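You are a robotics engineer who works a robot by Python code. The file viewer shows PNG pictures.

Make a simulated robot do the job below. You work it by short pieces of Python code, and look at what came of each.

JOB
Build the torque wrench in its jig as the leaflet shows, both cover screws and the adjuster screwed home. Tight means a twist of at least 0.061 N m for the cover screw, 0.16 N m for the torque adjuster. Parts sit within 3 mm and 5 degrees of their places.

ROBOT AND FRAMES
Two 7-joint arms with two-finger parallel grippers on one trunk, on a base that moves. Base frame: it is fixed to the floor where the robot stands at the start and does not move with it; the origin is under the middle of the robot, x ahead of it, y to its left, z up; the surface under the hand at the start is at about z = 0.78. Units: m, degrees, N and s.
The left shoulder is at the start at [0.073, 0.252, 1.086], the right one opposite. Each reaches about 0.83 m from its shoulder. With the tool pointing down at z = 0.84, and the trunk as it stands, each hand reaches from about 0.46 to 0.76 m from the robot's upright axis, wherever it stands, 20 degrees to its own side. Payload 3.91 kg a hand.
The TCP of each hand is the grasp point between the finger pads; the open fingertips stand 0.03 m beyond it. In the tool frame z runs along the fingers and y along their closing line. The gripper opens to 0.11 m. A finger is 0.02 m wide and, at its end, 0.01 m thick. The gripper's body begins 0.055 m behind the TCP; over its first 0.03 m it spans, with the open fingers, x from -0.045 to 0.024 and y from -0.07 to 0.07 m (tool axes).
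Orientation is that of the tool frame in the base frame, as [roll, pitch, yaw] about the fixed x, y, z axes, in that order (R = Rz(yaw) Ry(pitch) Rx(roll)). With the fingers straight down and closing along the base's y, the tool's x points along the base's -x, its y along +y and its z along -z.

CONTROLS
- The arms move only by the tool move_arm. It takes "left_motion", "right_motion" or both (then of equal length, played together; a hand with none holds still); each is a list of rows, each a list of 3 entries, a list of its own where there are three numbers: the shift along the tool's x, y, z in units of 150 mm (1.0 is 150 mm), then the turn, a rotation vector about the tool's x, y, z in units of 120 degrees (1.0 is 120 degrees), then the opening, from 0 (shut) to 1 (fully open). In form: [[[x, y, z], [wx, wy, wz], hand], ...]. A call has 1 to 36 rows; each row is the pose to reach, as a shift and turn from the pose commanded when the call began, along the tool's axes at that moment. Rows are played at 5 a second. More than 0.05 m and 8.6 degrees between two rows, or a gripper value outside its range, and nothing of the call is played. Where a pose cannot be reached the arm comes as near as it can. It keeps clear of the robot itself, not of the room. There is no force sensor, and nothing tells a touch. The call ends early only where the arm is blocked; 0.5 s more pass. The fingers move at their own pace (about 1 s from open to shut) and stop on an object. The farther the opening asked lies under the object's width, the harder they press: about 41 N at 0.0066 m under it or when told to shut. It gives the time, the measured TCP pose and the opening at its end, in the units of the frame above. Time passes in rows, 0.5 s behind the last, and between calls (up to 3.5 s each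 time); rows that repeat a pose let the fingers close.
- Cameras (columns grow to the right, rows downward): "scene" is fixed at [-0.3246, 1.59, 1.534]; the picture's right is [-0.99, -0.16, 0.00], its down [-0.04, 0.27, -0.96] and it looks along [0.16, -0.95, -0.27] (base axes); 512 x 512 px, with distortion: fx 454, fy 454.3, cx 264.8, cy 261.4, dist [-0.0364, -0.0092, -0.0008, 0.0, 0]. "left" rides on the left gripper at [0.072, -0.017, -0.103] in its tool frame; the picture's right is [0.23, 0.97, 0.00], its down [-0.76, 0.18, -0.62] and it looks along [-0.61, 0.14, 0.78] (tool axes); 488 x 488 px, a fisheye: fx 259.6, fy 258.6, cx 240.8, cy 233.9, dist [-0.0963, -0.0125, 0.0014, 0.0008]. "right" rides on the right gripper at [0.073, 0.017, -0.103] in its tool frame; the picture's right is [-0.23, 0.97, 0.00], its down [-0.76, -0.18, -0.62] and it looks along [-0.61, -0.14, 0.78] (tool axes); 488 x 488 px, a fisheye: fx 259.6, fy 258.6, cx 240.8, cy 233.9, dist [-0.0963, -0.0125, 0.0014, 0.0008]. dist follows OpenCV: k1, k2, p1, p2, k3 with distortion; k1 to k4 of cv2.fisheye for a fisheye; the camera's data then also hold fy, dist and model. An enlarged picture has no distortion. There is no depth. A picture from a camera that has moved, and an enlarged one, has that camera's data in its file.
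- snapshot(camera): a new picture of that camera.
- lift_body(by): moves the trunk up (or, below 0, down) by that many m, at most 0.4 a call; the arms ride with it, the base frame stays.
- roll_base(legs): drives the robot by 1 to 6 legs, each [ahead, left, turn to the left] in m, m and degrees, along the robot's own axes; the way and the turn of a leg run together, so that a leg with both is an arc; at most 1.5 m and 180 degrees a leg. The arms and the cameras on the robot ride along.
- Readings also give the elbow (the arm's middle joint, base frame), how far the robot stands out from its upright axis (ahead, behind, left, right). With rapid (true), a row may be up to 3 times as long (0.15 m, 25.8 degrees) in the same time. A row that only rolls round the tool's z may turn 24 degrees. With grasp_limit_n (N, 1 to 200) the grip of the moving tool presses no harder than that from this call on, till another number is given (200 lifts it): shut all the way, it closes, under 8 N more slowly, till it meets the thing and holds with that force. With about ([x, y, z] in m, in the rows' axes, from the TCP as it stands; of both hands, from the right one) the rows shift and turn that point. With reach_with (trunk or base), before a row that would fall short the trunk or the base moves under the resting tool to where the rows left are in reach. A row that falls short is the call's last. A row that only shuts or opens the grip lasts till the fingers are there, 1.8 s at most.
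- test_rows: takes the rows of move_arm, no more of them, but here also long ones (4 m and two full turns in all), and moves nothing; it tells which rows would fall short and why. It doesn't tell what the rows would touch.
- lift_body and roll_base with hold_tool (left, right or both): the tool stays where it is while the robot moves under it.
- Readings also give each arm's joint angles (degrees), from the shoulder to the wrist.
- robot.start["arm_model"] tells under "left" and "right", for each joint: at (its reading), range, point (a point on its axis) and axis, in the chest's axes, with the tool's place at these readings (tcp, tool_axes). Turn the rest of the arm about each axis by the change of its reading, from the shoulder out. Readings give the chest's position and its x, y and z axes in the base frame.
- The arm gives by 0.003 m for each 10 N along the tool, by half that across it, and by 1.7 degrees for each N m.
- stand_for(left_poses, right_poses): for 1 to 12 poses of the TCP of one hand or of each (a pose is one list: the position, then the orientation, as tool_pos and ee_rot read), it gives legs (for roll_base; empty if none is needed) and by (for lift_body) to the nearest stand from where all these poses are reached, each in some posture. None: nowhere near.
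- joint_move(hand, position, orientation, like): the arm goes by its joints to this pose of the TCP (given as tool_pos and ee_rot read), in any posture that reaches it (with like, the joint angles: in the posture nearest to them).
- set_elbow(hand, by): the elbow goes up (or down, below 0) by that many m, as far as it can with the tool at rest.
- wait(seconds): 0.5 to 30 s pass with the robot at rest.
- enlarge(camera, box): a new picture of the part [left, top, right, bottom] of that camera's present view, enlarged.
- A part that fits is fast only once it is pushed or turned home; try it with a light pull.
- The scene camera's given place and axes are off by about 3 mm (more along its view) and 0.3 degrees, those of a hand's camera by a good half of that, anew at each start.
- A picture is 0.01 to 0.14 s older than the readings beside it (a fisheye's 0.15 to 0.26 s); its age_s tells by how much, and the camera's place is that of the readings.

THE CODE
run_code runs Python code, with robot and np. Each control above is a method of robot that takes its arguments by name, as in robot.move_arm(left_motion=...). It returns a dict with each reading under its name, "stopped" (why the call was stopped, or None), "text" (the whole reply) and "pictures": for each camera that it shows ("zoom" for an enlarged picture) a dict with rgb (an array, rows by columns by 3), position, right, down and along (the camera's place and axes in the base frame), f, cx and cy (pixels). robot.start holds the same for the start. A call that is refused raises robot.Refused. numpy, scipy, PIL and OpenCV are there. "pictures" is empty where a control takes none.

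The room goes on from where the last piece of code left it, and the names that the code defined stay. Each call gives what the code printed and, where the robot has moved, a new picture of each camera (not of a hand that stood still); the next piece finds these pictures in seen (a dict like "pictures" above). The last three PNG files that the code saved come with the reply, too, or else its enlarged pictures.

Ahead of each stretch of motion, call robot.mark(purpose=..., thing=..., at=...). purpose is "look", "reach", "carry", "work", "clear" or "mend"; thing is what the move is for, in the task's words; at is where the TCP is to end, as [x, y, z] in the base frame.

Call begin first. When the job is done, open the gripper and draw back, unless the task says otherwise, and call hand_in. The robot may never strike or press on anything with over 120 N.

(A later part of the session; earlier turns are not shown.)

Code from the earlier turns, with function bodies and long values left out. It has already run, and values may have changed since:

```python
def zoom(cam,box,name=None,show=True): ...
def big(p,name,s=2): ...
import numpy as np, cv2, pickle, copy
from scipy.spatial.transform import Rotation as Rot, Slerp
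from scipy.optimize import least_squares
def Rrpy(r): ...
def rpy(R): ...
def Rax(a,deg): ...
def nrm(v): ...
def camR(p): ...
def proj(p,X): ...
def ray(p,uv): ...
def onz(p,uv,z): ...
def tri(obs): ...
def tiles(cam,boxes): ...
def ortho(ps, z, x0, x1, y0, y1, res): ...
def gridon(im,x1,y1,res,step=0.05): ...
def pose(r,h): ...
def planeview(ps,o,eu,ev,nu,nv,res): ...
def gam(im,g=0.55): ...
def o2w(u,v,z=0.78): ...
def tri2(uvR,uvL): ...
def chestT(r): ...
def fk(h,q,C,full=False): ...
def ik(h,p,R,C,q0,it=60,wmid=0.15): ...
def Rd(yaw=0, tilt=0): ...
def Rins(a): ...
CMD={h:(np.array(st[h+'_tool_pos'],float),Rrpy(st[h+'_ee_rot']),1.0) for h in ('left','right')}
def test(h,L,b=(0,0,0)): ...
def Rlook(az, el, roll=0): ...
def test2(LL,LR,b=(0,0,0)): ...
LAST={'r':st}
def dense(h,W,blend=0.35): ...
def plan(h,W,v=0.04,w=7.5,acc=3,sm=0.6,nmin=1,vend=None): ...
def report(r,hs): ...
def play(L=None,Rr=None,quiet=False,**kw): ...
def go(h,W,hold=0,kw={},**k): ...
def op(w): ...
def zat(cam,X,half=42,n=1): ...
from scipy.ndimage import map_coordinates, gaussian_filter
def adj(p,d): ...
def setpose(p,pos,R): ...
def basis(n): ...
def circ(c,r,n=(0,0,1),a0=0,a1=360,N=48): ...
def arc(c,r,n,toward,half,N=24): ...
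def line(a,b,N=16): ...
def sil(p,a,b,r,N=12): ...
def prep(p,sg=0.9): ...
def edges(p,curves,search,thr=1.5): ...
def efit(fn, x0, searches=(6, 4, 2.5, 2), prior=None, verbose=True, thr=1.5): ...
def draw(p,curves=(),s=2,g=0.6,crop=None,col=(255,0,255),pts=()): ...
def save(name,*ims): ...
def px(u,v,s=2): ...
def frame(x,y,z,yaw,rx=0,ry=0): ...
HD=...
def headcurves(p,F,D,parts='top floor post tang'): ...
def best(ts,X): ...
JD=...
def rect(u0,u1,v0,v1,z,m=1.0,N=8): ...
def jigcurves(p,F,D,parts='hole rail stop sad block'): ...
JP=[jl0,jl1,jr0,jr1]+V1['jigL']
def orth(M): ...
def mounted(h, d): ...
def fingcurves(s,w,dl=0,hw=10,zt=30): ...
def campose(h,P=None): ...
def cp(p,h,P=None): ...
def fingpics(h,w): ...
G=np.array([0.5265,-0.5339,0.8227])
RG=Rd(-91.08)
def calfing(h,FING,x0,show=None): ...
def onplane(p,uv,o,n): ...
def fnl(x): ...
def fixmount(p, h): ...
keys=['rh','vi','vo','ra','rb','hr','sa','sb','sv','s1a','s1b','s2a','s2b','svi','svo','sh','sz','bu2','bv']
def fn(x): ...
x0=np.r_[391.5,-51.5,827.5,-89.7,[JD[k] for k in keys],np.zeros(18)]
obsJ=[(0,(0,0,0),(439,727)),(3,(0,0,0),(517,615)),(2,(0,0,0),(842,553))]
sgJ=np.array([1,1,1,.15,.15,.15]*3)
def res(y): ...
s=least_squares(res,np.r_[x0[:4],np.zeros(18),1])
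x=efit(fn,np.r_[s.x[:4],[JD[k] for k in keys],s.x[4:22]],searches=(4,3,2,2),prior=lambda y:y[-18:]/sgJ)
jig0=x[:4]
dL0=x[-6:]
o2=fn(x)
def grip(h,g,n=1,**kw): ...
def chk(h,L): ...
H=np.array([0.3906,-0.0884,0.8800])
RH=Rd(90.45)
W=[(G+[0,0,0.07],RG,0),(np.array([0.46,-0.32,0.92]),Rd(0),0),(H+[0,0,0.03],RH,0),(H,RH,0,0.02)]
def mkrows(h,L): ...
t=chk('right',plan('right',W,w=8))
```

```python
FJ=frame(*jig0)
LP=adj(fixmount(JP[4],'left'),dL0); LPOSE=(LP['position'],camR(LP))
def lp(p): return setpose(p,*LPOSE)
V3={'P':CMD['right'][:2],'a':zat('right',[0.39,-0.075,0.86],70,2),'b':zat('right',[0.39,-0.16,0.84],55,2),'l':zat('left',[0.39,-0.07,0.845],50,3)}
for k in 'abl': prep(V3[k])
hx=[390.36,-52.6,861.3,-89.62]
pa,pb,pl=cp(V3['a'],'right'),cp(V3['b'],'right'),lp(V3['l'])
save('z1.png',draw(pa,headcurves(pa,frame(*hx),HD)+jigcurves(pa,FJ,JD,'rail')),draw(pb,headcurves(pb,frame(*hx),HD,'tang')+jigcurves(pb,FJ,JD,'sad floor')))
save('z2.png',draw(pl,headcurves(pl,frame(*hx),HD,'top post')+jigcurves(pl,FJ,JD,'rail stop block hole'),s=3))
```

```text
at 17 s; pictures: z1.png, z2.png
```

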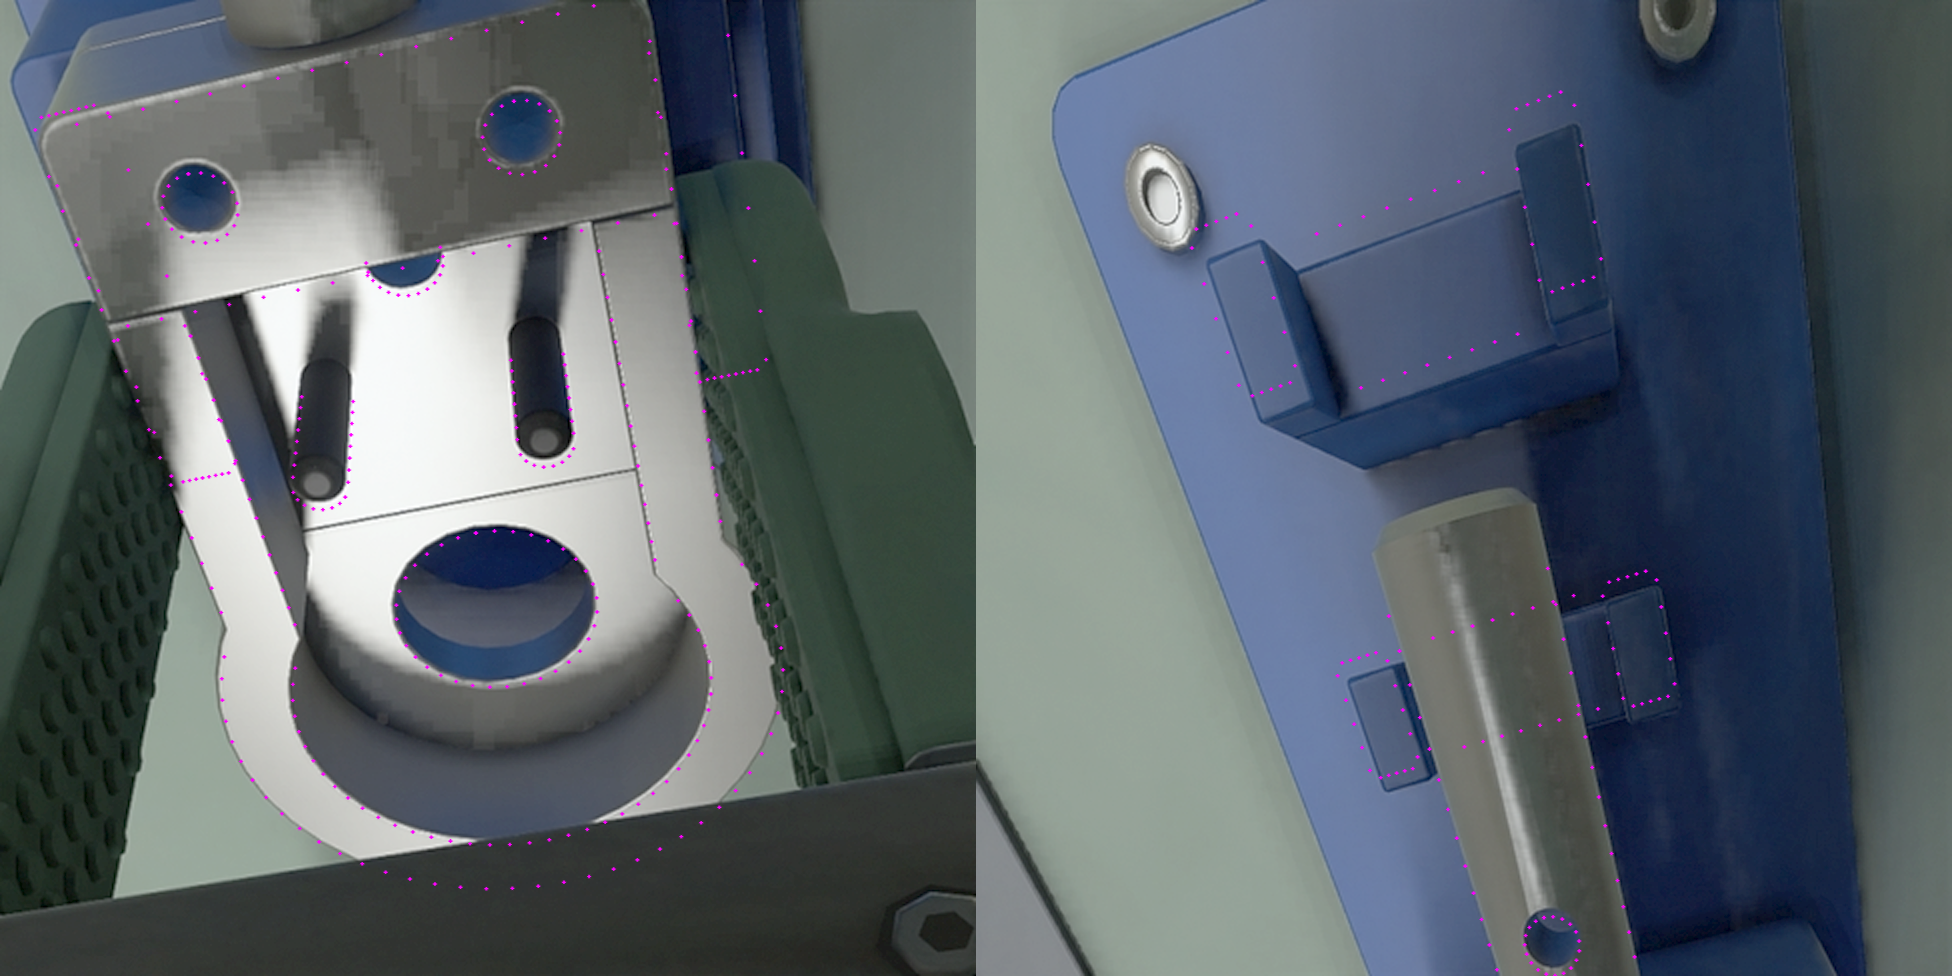

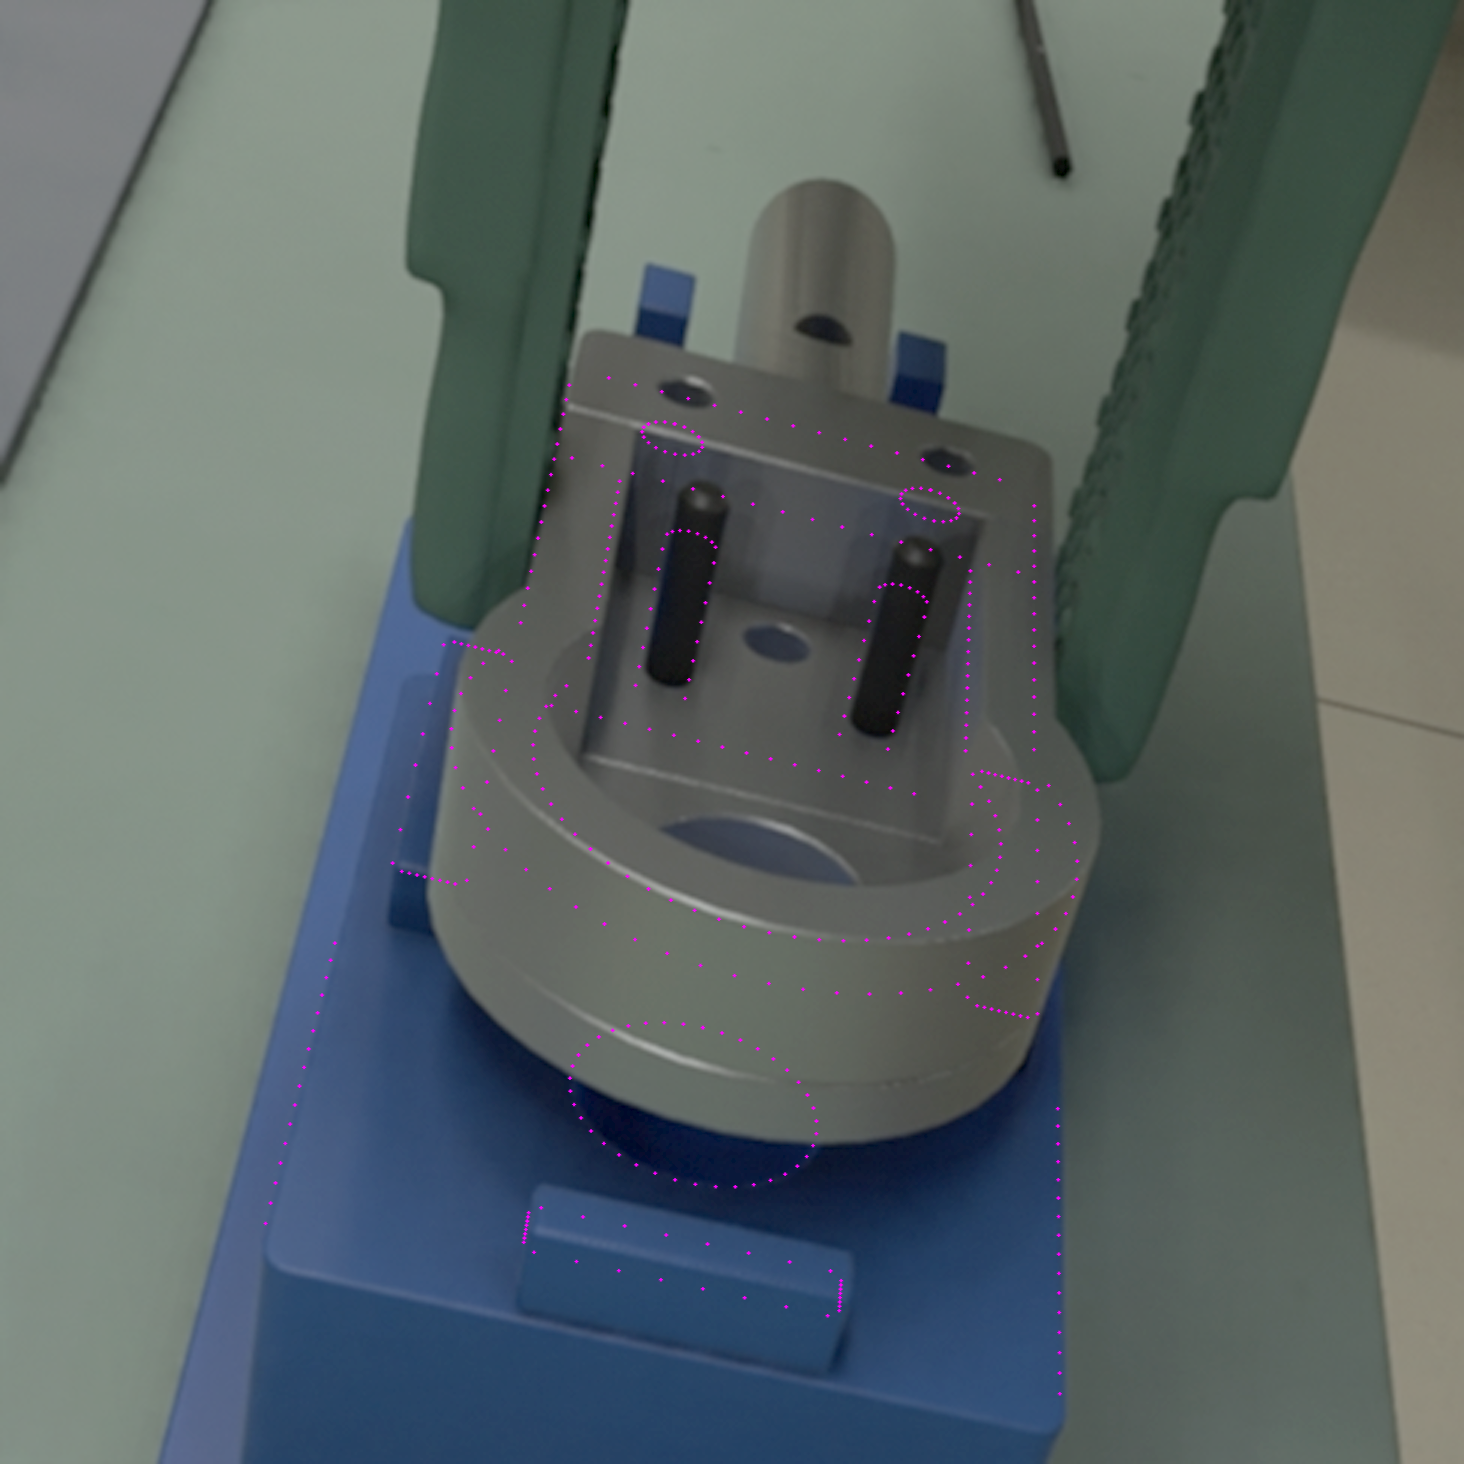

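```python
def shiftsearch(p,cs,Rr,cap=6):
    G=prep(p); H,W=G[0].shape
    if '_d' not in p: p['_d']=[np.gradient(gaussian_filter(g,0.7)) for g in G]
    uv=[];ns=[]
    for cv in cs:
        u=proj(p,cv); d=np.gradient(u,axis=0); n=np.stack([-d[:,1],d[:,0]],1); uv.append(u); ns.append(n/(np.linalg.norm(n,axis=1,keepdims=True)+1e-9))
    uv=np.concatenate(uv); ns=np.concatenate(ns)
    o=np.arange(-Rr,Rr+1); X=np.round(uv[:,0]).astype(int)[:,None,None]+o[None,None,:]+0*o[None,:,None]; Y=np.round(uv[:,1]).astype(int)[:,None,None]+o[None,:,None]+0*o[None,None,:]
    ok=(X>1)&(X<W-2)&(Y>1)&(Y<H-2); X=np.clip(X,0,W-1); Y=np.clip(Y,0,H-1)
    s=0;t=0
    for gy,gx in p['_d']:
        s=s+(gx[Y,X]*ns[:,0,None,None]+gy[Y,X]*ns[:,1,None,None])**2; t=t+(gx[Y,X]*ns[:,1,None,None]-gy[Y,X]*ns[:,0,None,None])**2
    s=(np.clip(np.sqrt(s/3)-np.sqrt(t/3),0,cap)*ok).sum(0); j,i=np.unravel_index(s.argmax(),s.shape)
    return np.array([o[i],o[j]],float)
def cfit(fn,x0,prior,Rr=20,searches=(4,3,2,2),verbose=True,**k):
    x0=np.array(x0,float); O=fn(x0); sh=[shiftsearch(p,cs,Rr) for p,cs in O]
    if verbose: print('shifts',sh)
    T=[proj(p,np.concatenate(cs)).mean(0)+s for (p,cs),s in zip(O,sh)]
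    def res(y): return np.r_[np.concatenate([proj(p,np.concatenate(cs)).mean(0)-t for (p,cs),t in zip(fn(y),T)]),np.asarray(prior(y)),(y-x0)*0.02]
    x=least_squares(res,x0).x
    return efit(fn,x,searches=searches,prior=prior,verbose=verbose,**k)
def jigL(F=None,D=JD,hole=False):
    F=F or FJ
    cs=[line([-30,D['bv'],0],[12,D['bv'],0]),line([-30,-D['bv'],0],[-10,-D['bv'],0])]
    for s in (1,-1):
        lo,hi=sorted((s*D['svi'],s*D['svo'])); cs+=rect(D['s2a'],D['s2b'],lo,hi,D['sh'],N=5)
    cs.append(arc([0,0,0],D['rh'],[0,0,1],[-1,0,0],40,14))
    return [F(c) for c in cs]
def fn(x):
    F=frame(*x[:6]); a,b,l=adj(pa,x[6:12]),adj(pb,x[6:12]),adj(pl,x[12:18])
    return [(a,headcurves(a,F,HD,'top floor post')),(b,headcurves(b,F,HD,'tang')),(b,jigcurves(b,FJ,JD,'sad floor')),(l,headcurves(l,F,HD,'top post')),(l,jigL())]
sg=np.array([3,3,3,1,1,1]+[1.5,1.5,1.5,.2,.2,.2]+[1,1,1,.1,.1,.1]); x0=np.r_[hx,0,0,np.zeros(12)]
x=cfit(fn,x0,lambda y:(y-x0)/sg,Rr=22)
o=fn(x); save('z1.png',draw(*o[0]),draw(o[1][0],o[1][1]+o[2][1])); save('z2.png',draw(o[3][0],o[3][1]+o[4][1]+jigcurves(pl,FJ,JD,'stop rail'),s=3))
print('head-jig',x[:4]-jig0, 'right cam shift',camR(pa)@x[6:9],'left',camR(pl)@x[12:15])
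```

```text
shifts [array([ 0., -3.]), array([-1., -5.]), array([5., 8.]), array([  5., -14.]), array([ 1., -1.])]
fit [390.12 -54.95 864.57 -89.67   0.2   -0.2   -0.27  -0.05  -3.44  -0.31   0.08  -0.11  -0.34   0.29   0.68   0.05  -0.01  -0.02] 
 sd [0.13 0.11 0.15 0.07 0.1  0.18 0.37 0.31 0.14 0.09 0.13 0.1  0.35 0.34 0.54 0.06 0.08 0.06] medres 0.17
head-jig [-0.2343 -2.3452 35.8948 -0.057 ] right cam shift [-0.224  -2.1874  2.6593] left [ 0.1893 -0.1541 -0.776 ]
at 17 s; pictures: z1.png, z2.png
```

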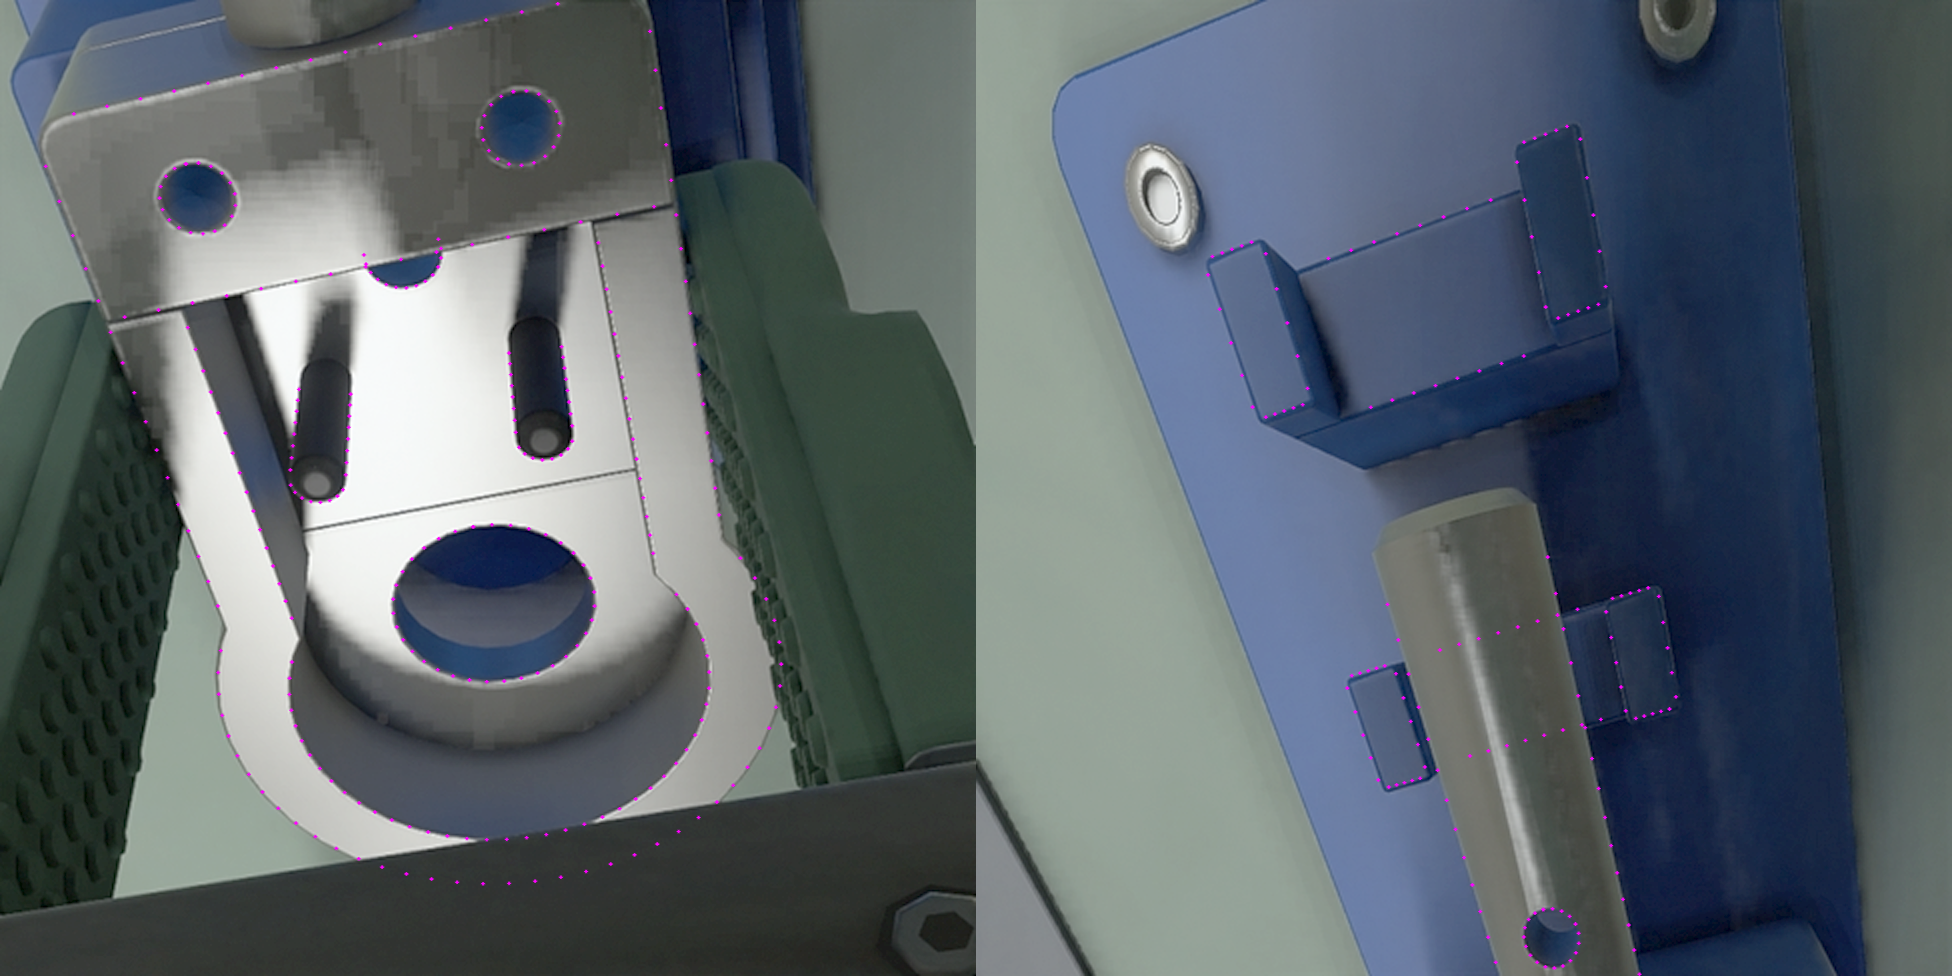

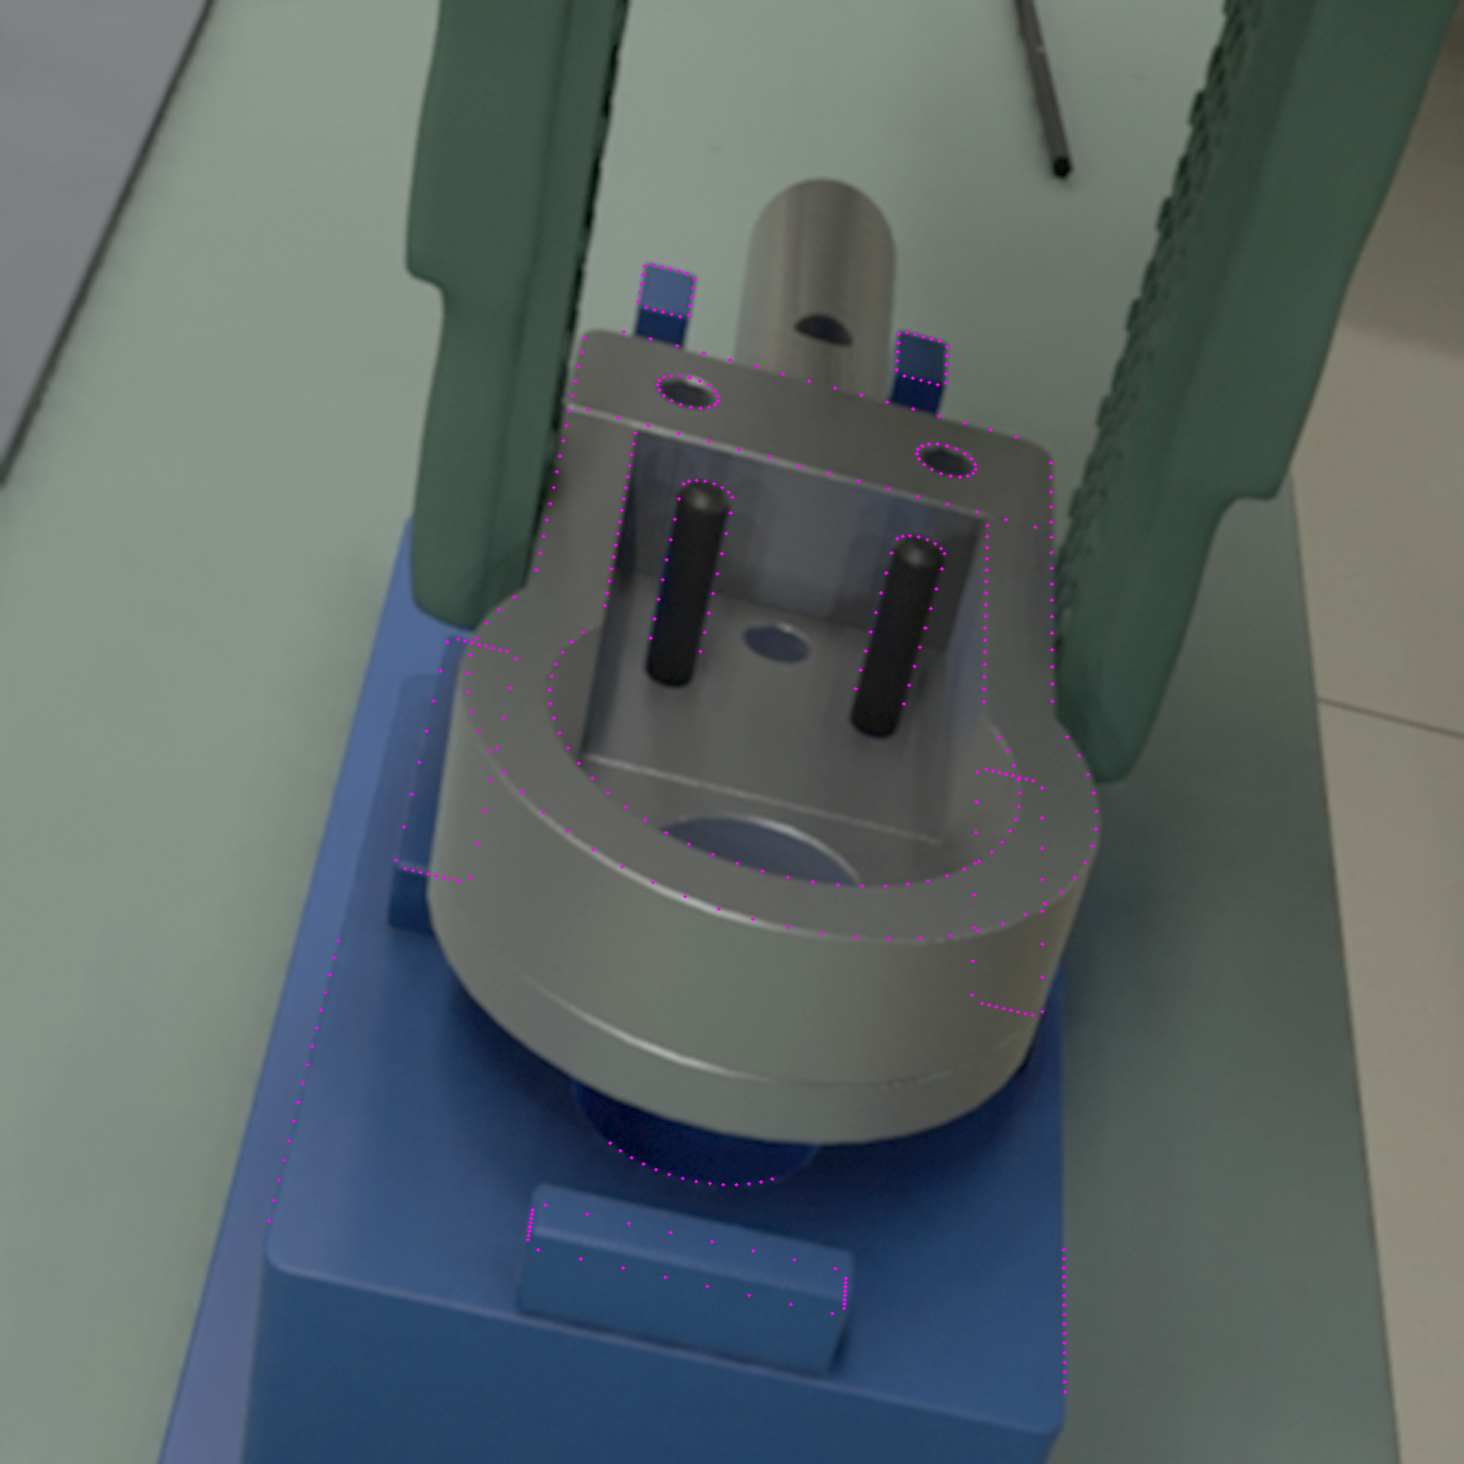

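```python
sh=np.array([0.22,2.19,-2.66]); jig0=jig0+np.r_[sh,0]; FJ=frame(*jig0)
l=adj(pl,x[12:18]); LPOSE=(l['position']+sh*1e-3,camR(l))
T=H+np.array([0.00023,0.0022,-0.0166-0.001]); RT=Rd(90.5)
robot.mark(purpose='carry',thing='wrench head',at=T.tolist())
go('right',[(T+[0,0,0.012],RT,0,0.008),(T,RT,0,0.005)],sm=0.3)
V4={'P':CMD['right'][:2],'a':zat('right',[0.39,-0.075,0.845],70,2),'b':zat('right',[0.39,-0.16,0.835],55,2),'l':zat('left',[0.39,-0.07,0.835],50,3)}
for k in 'abl': prep(V4[k])
pa,pb,pl=cp(V4['a'],'right'),cp(V4['b'],'right'),lp(V4['l'])
def jigL2(F=None,D=JD):
    F=F or FJ
    cs=[line([-30,D['bv'],0],[12,D['bv'],0]),line([-30,-D['bv'],0],[-10,-D['bv'],0])]
    for s in (1,-1):
        lo,hi=sorted((s*D['svi'],s*D['svo'])); cs+=rect(D['s2a'],D['s2b'],lo,hi,D['sh'],N=5)
    return [F(c) for c in cs]
def fn(x):
    F=frame(*x[:6]); a,b,l=adj(pa,x[6:12]),adj(pb,x[6:12]),adj(pl,x[12:18])
    return [(a,headcurves(a,F,HD,'top floor post')),(b,headcurves(b,F,HD,'tang')),(b,jigcurves(b,FJ,JD,'sad floor')),(l,headcurves(l,F,HD,'top post')),(l,jigL2())]
x0=np.r_[jig0+[0,0,19.3,0],0,0,np.zeros(12)]
x=cfit(fn,x0,lambda y:(y-x0)/sg,Rr=15)
o=fn(x); save('z1.png',draw(o[1][0],o[1][1]+o[2][1]),draw(o[3][0],o[3][1]+o[4][1]))
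print('head-jig',x[:4]-jig0, 'right cam shift',camR(pa)@x[6:9],'left',camR(pl)@x[12:15])
```

```text
right t=17.9 [ 0.3907 -0.0873  0.8747] [-178.7, 0.0, -89.8] err mm [-0.1 -1.1 12.3] deg [ 0.01 -1.3  -0.3 ] w 0.0477 q [108  30 -81 124  81 -99   2]
shifts [array([-1., -9.]), array([ 0., -6.]), array([ 8., -5.]), array([-6., -6.]), array([-6.,  0.])]
fit [390.9  -50.76 846.94 -89.81  -0.1   -0.63  -0.02   2.26  -2.02  -0.02  -0.06  -0.03   1.32   0.19  -0.42  -0.01   0.06   0.01] 
 sd [0.14 0.1  0.26 0.09 0.14 0.23 0.42 0.35 0.21 0.13 0.15 0.12 0.4  0.58 0.59 0.07 0.09 0.06] medres 0.13
head-jig [ 0.3237 -0.3406 20.9239 -0.1901] right cam shift [0.1271 0.4926 2.9898] left [-1.2597  0.317   0.5166]
at 18 s; pictures: scene, right, z1.png
```

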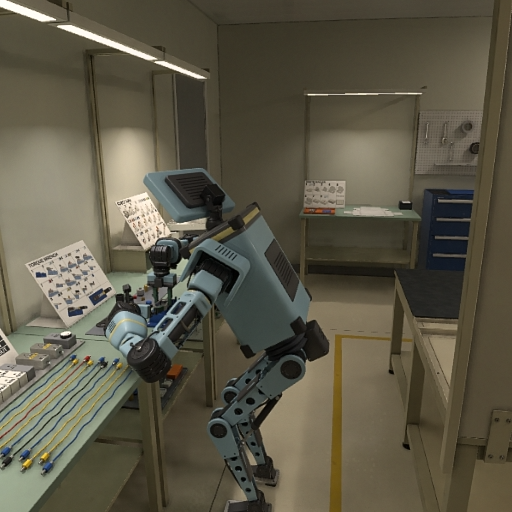

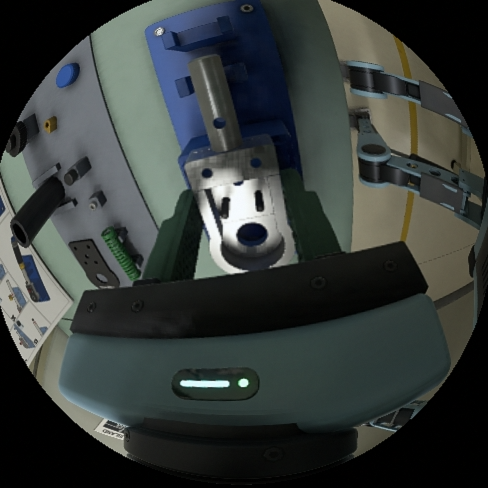

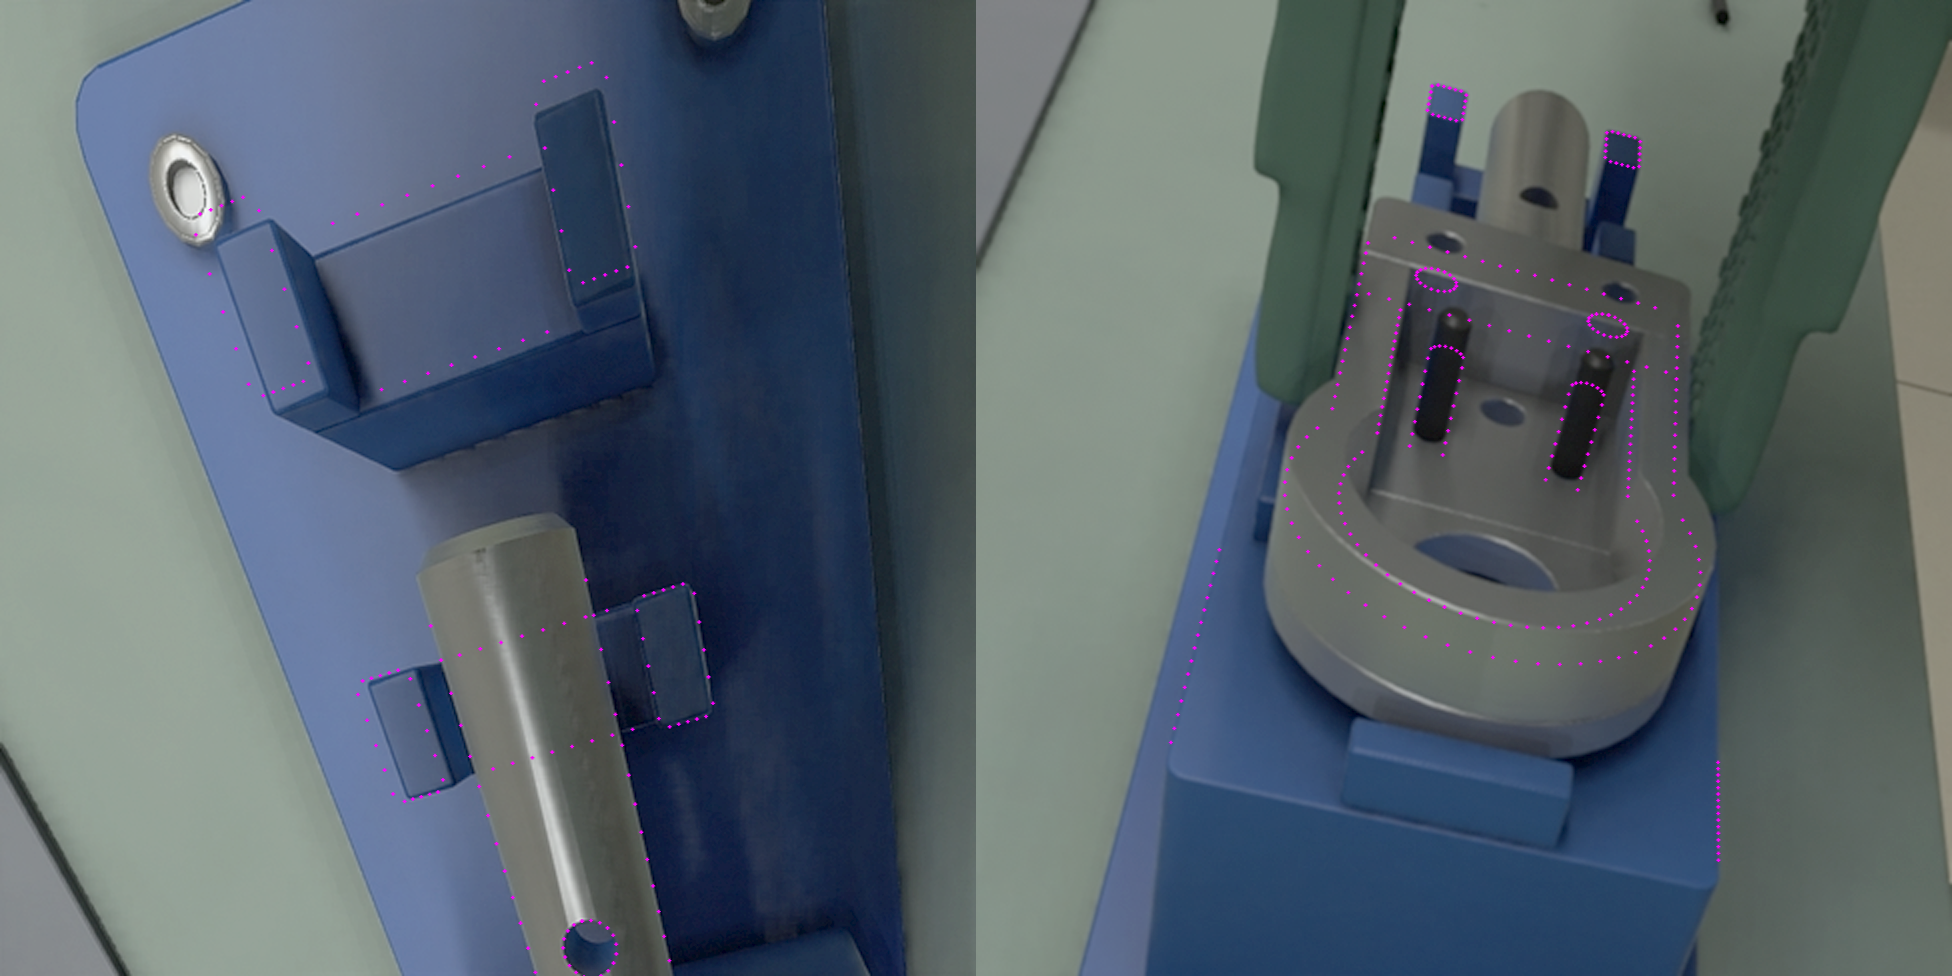

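```python
rp=pose(LAST['r'],'right')
pa,pb=cp(V4['a'],'right',rp),cp(V4['b'],'right',rp)
x0=np.r_[jig0+[0,0,29,0],0,-1.3,np.zeros(12)]
sg2=np.array([3,3,3,1,1,1]+[2,2,2,.4,.4,.4]+[1,1,1,.1,.1,.1])
x=cfit(fn,x0,lambda y:(y-x0)/sg2,Rr=20)
o=fn(x); save('z1.png',draw(o[1][0],o[1][1]+o[2][1]),draw(o[3][0],o[3][1]+o[4][1]))
print('head-jig',x[:4]-jig0, 'right cam shift',camR(pa)@x[6:9],'left',camR(pl)@x[12:15])
print(LAST['r']['text'])
save('z2.png',draw(zat('left',[0.415,-0.08,0.835],24,3)),draw(zat('left',[0.365,-0.08,0.835],24,3)))
save('z3.png',draw(zat('right',[0.415,-0.105,0.835],40,3)),draw(zat('right',[0.365,-0.105,0.835],40,3)))
```

```text
shifts [array([-5., -4.]), array([-2., -8.]), array([-11., -14.]), array([-8.,  9.]), array([-6.,  0.])]
fit [390.6  -50.67 852.7  -89.97   0.06  -1.63   0.26  -1.05   3.64  -0.01   0.23   0.06   1.46  -0.39   0.28  -0.03   0.04   0.02] 
 sd [0.12 0.1  0.23 0.07 0.13 0.21 0.51 0.32 0.2  0.12 0.18 0.13 0.39 0.55 0.52 0.07 0.09 0.06] medres 0.16
head-jig [ 0.0183 -0.2478 26.682  -0.3536] right cam shift [ 0.1584  1.4735 -3.5008] left [-1.3932 -0.5723  0.3247]
clock: 17.9
left_tool_pos: [0.3877, 0.1, 0.8994]
left_ee_rot: [-180.0, -74.9, -89.8]
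left_gripper_width: 0.1099
left_joint angles: [59.4, 56.4, -44.9, 126.0, 116.3, -42.1, 121.5]
left_elbow: [0.1898, 0.5185, 0.9178]
right_tool_pos: [0.3907, -0.0873, 0.8747]
right_ee_rot: [-178.7, 0.0, -89.8]
right_gripper_width: 0.0477
right_joint angles: [107.5, 29.8, -80.6, 123.6, 80.7, -98.6, 1.9]
right_elbow: [0.3705, -0.3906, 1.0219]
right joints allow a turn about the tool's z of: [170.0, -170.0]
trunk travel left (down, up): [-0.35, 0.164]
robot x, y, heading: [-0.0005, -0.0024, -0.2]
stands out: [0.457, 0.307, 0.595, 0.457]
chest position: [0.0534, -0.0008, 1.0974]
chest axes: [[0.8604, 0.0001, -0.5095], [0.0001, 1.0, 0.0004], [0.5095, -0.0004, 0.8604]]
at 18 s; pictures: z1.png, z2.png, z3.png
```

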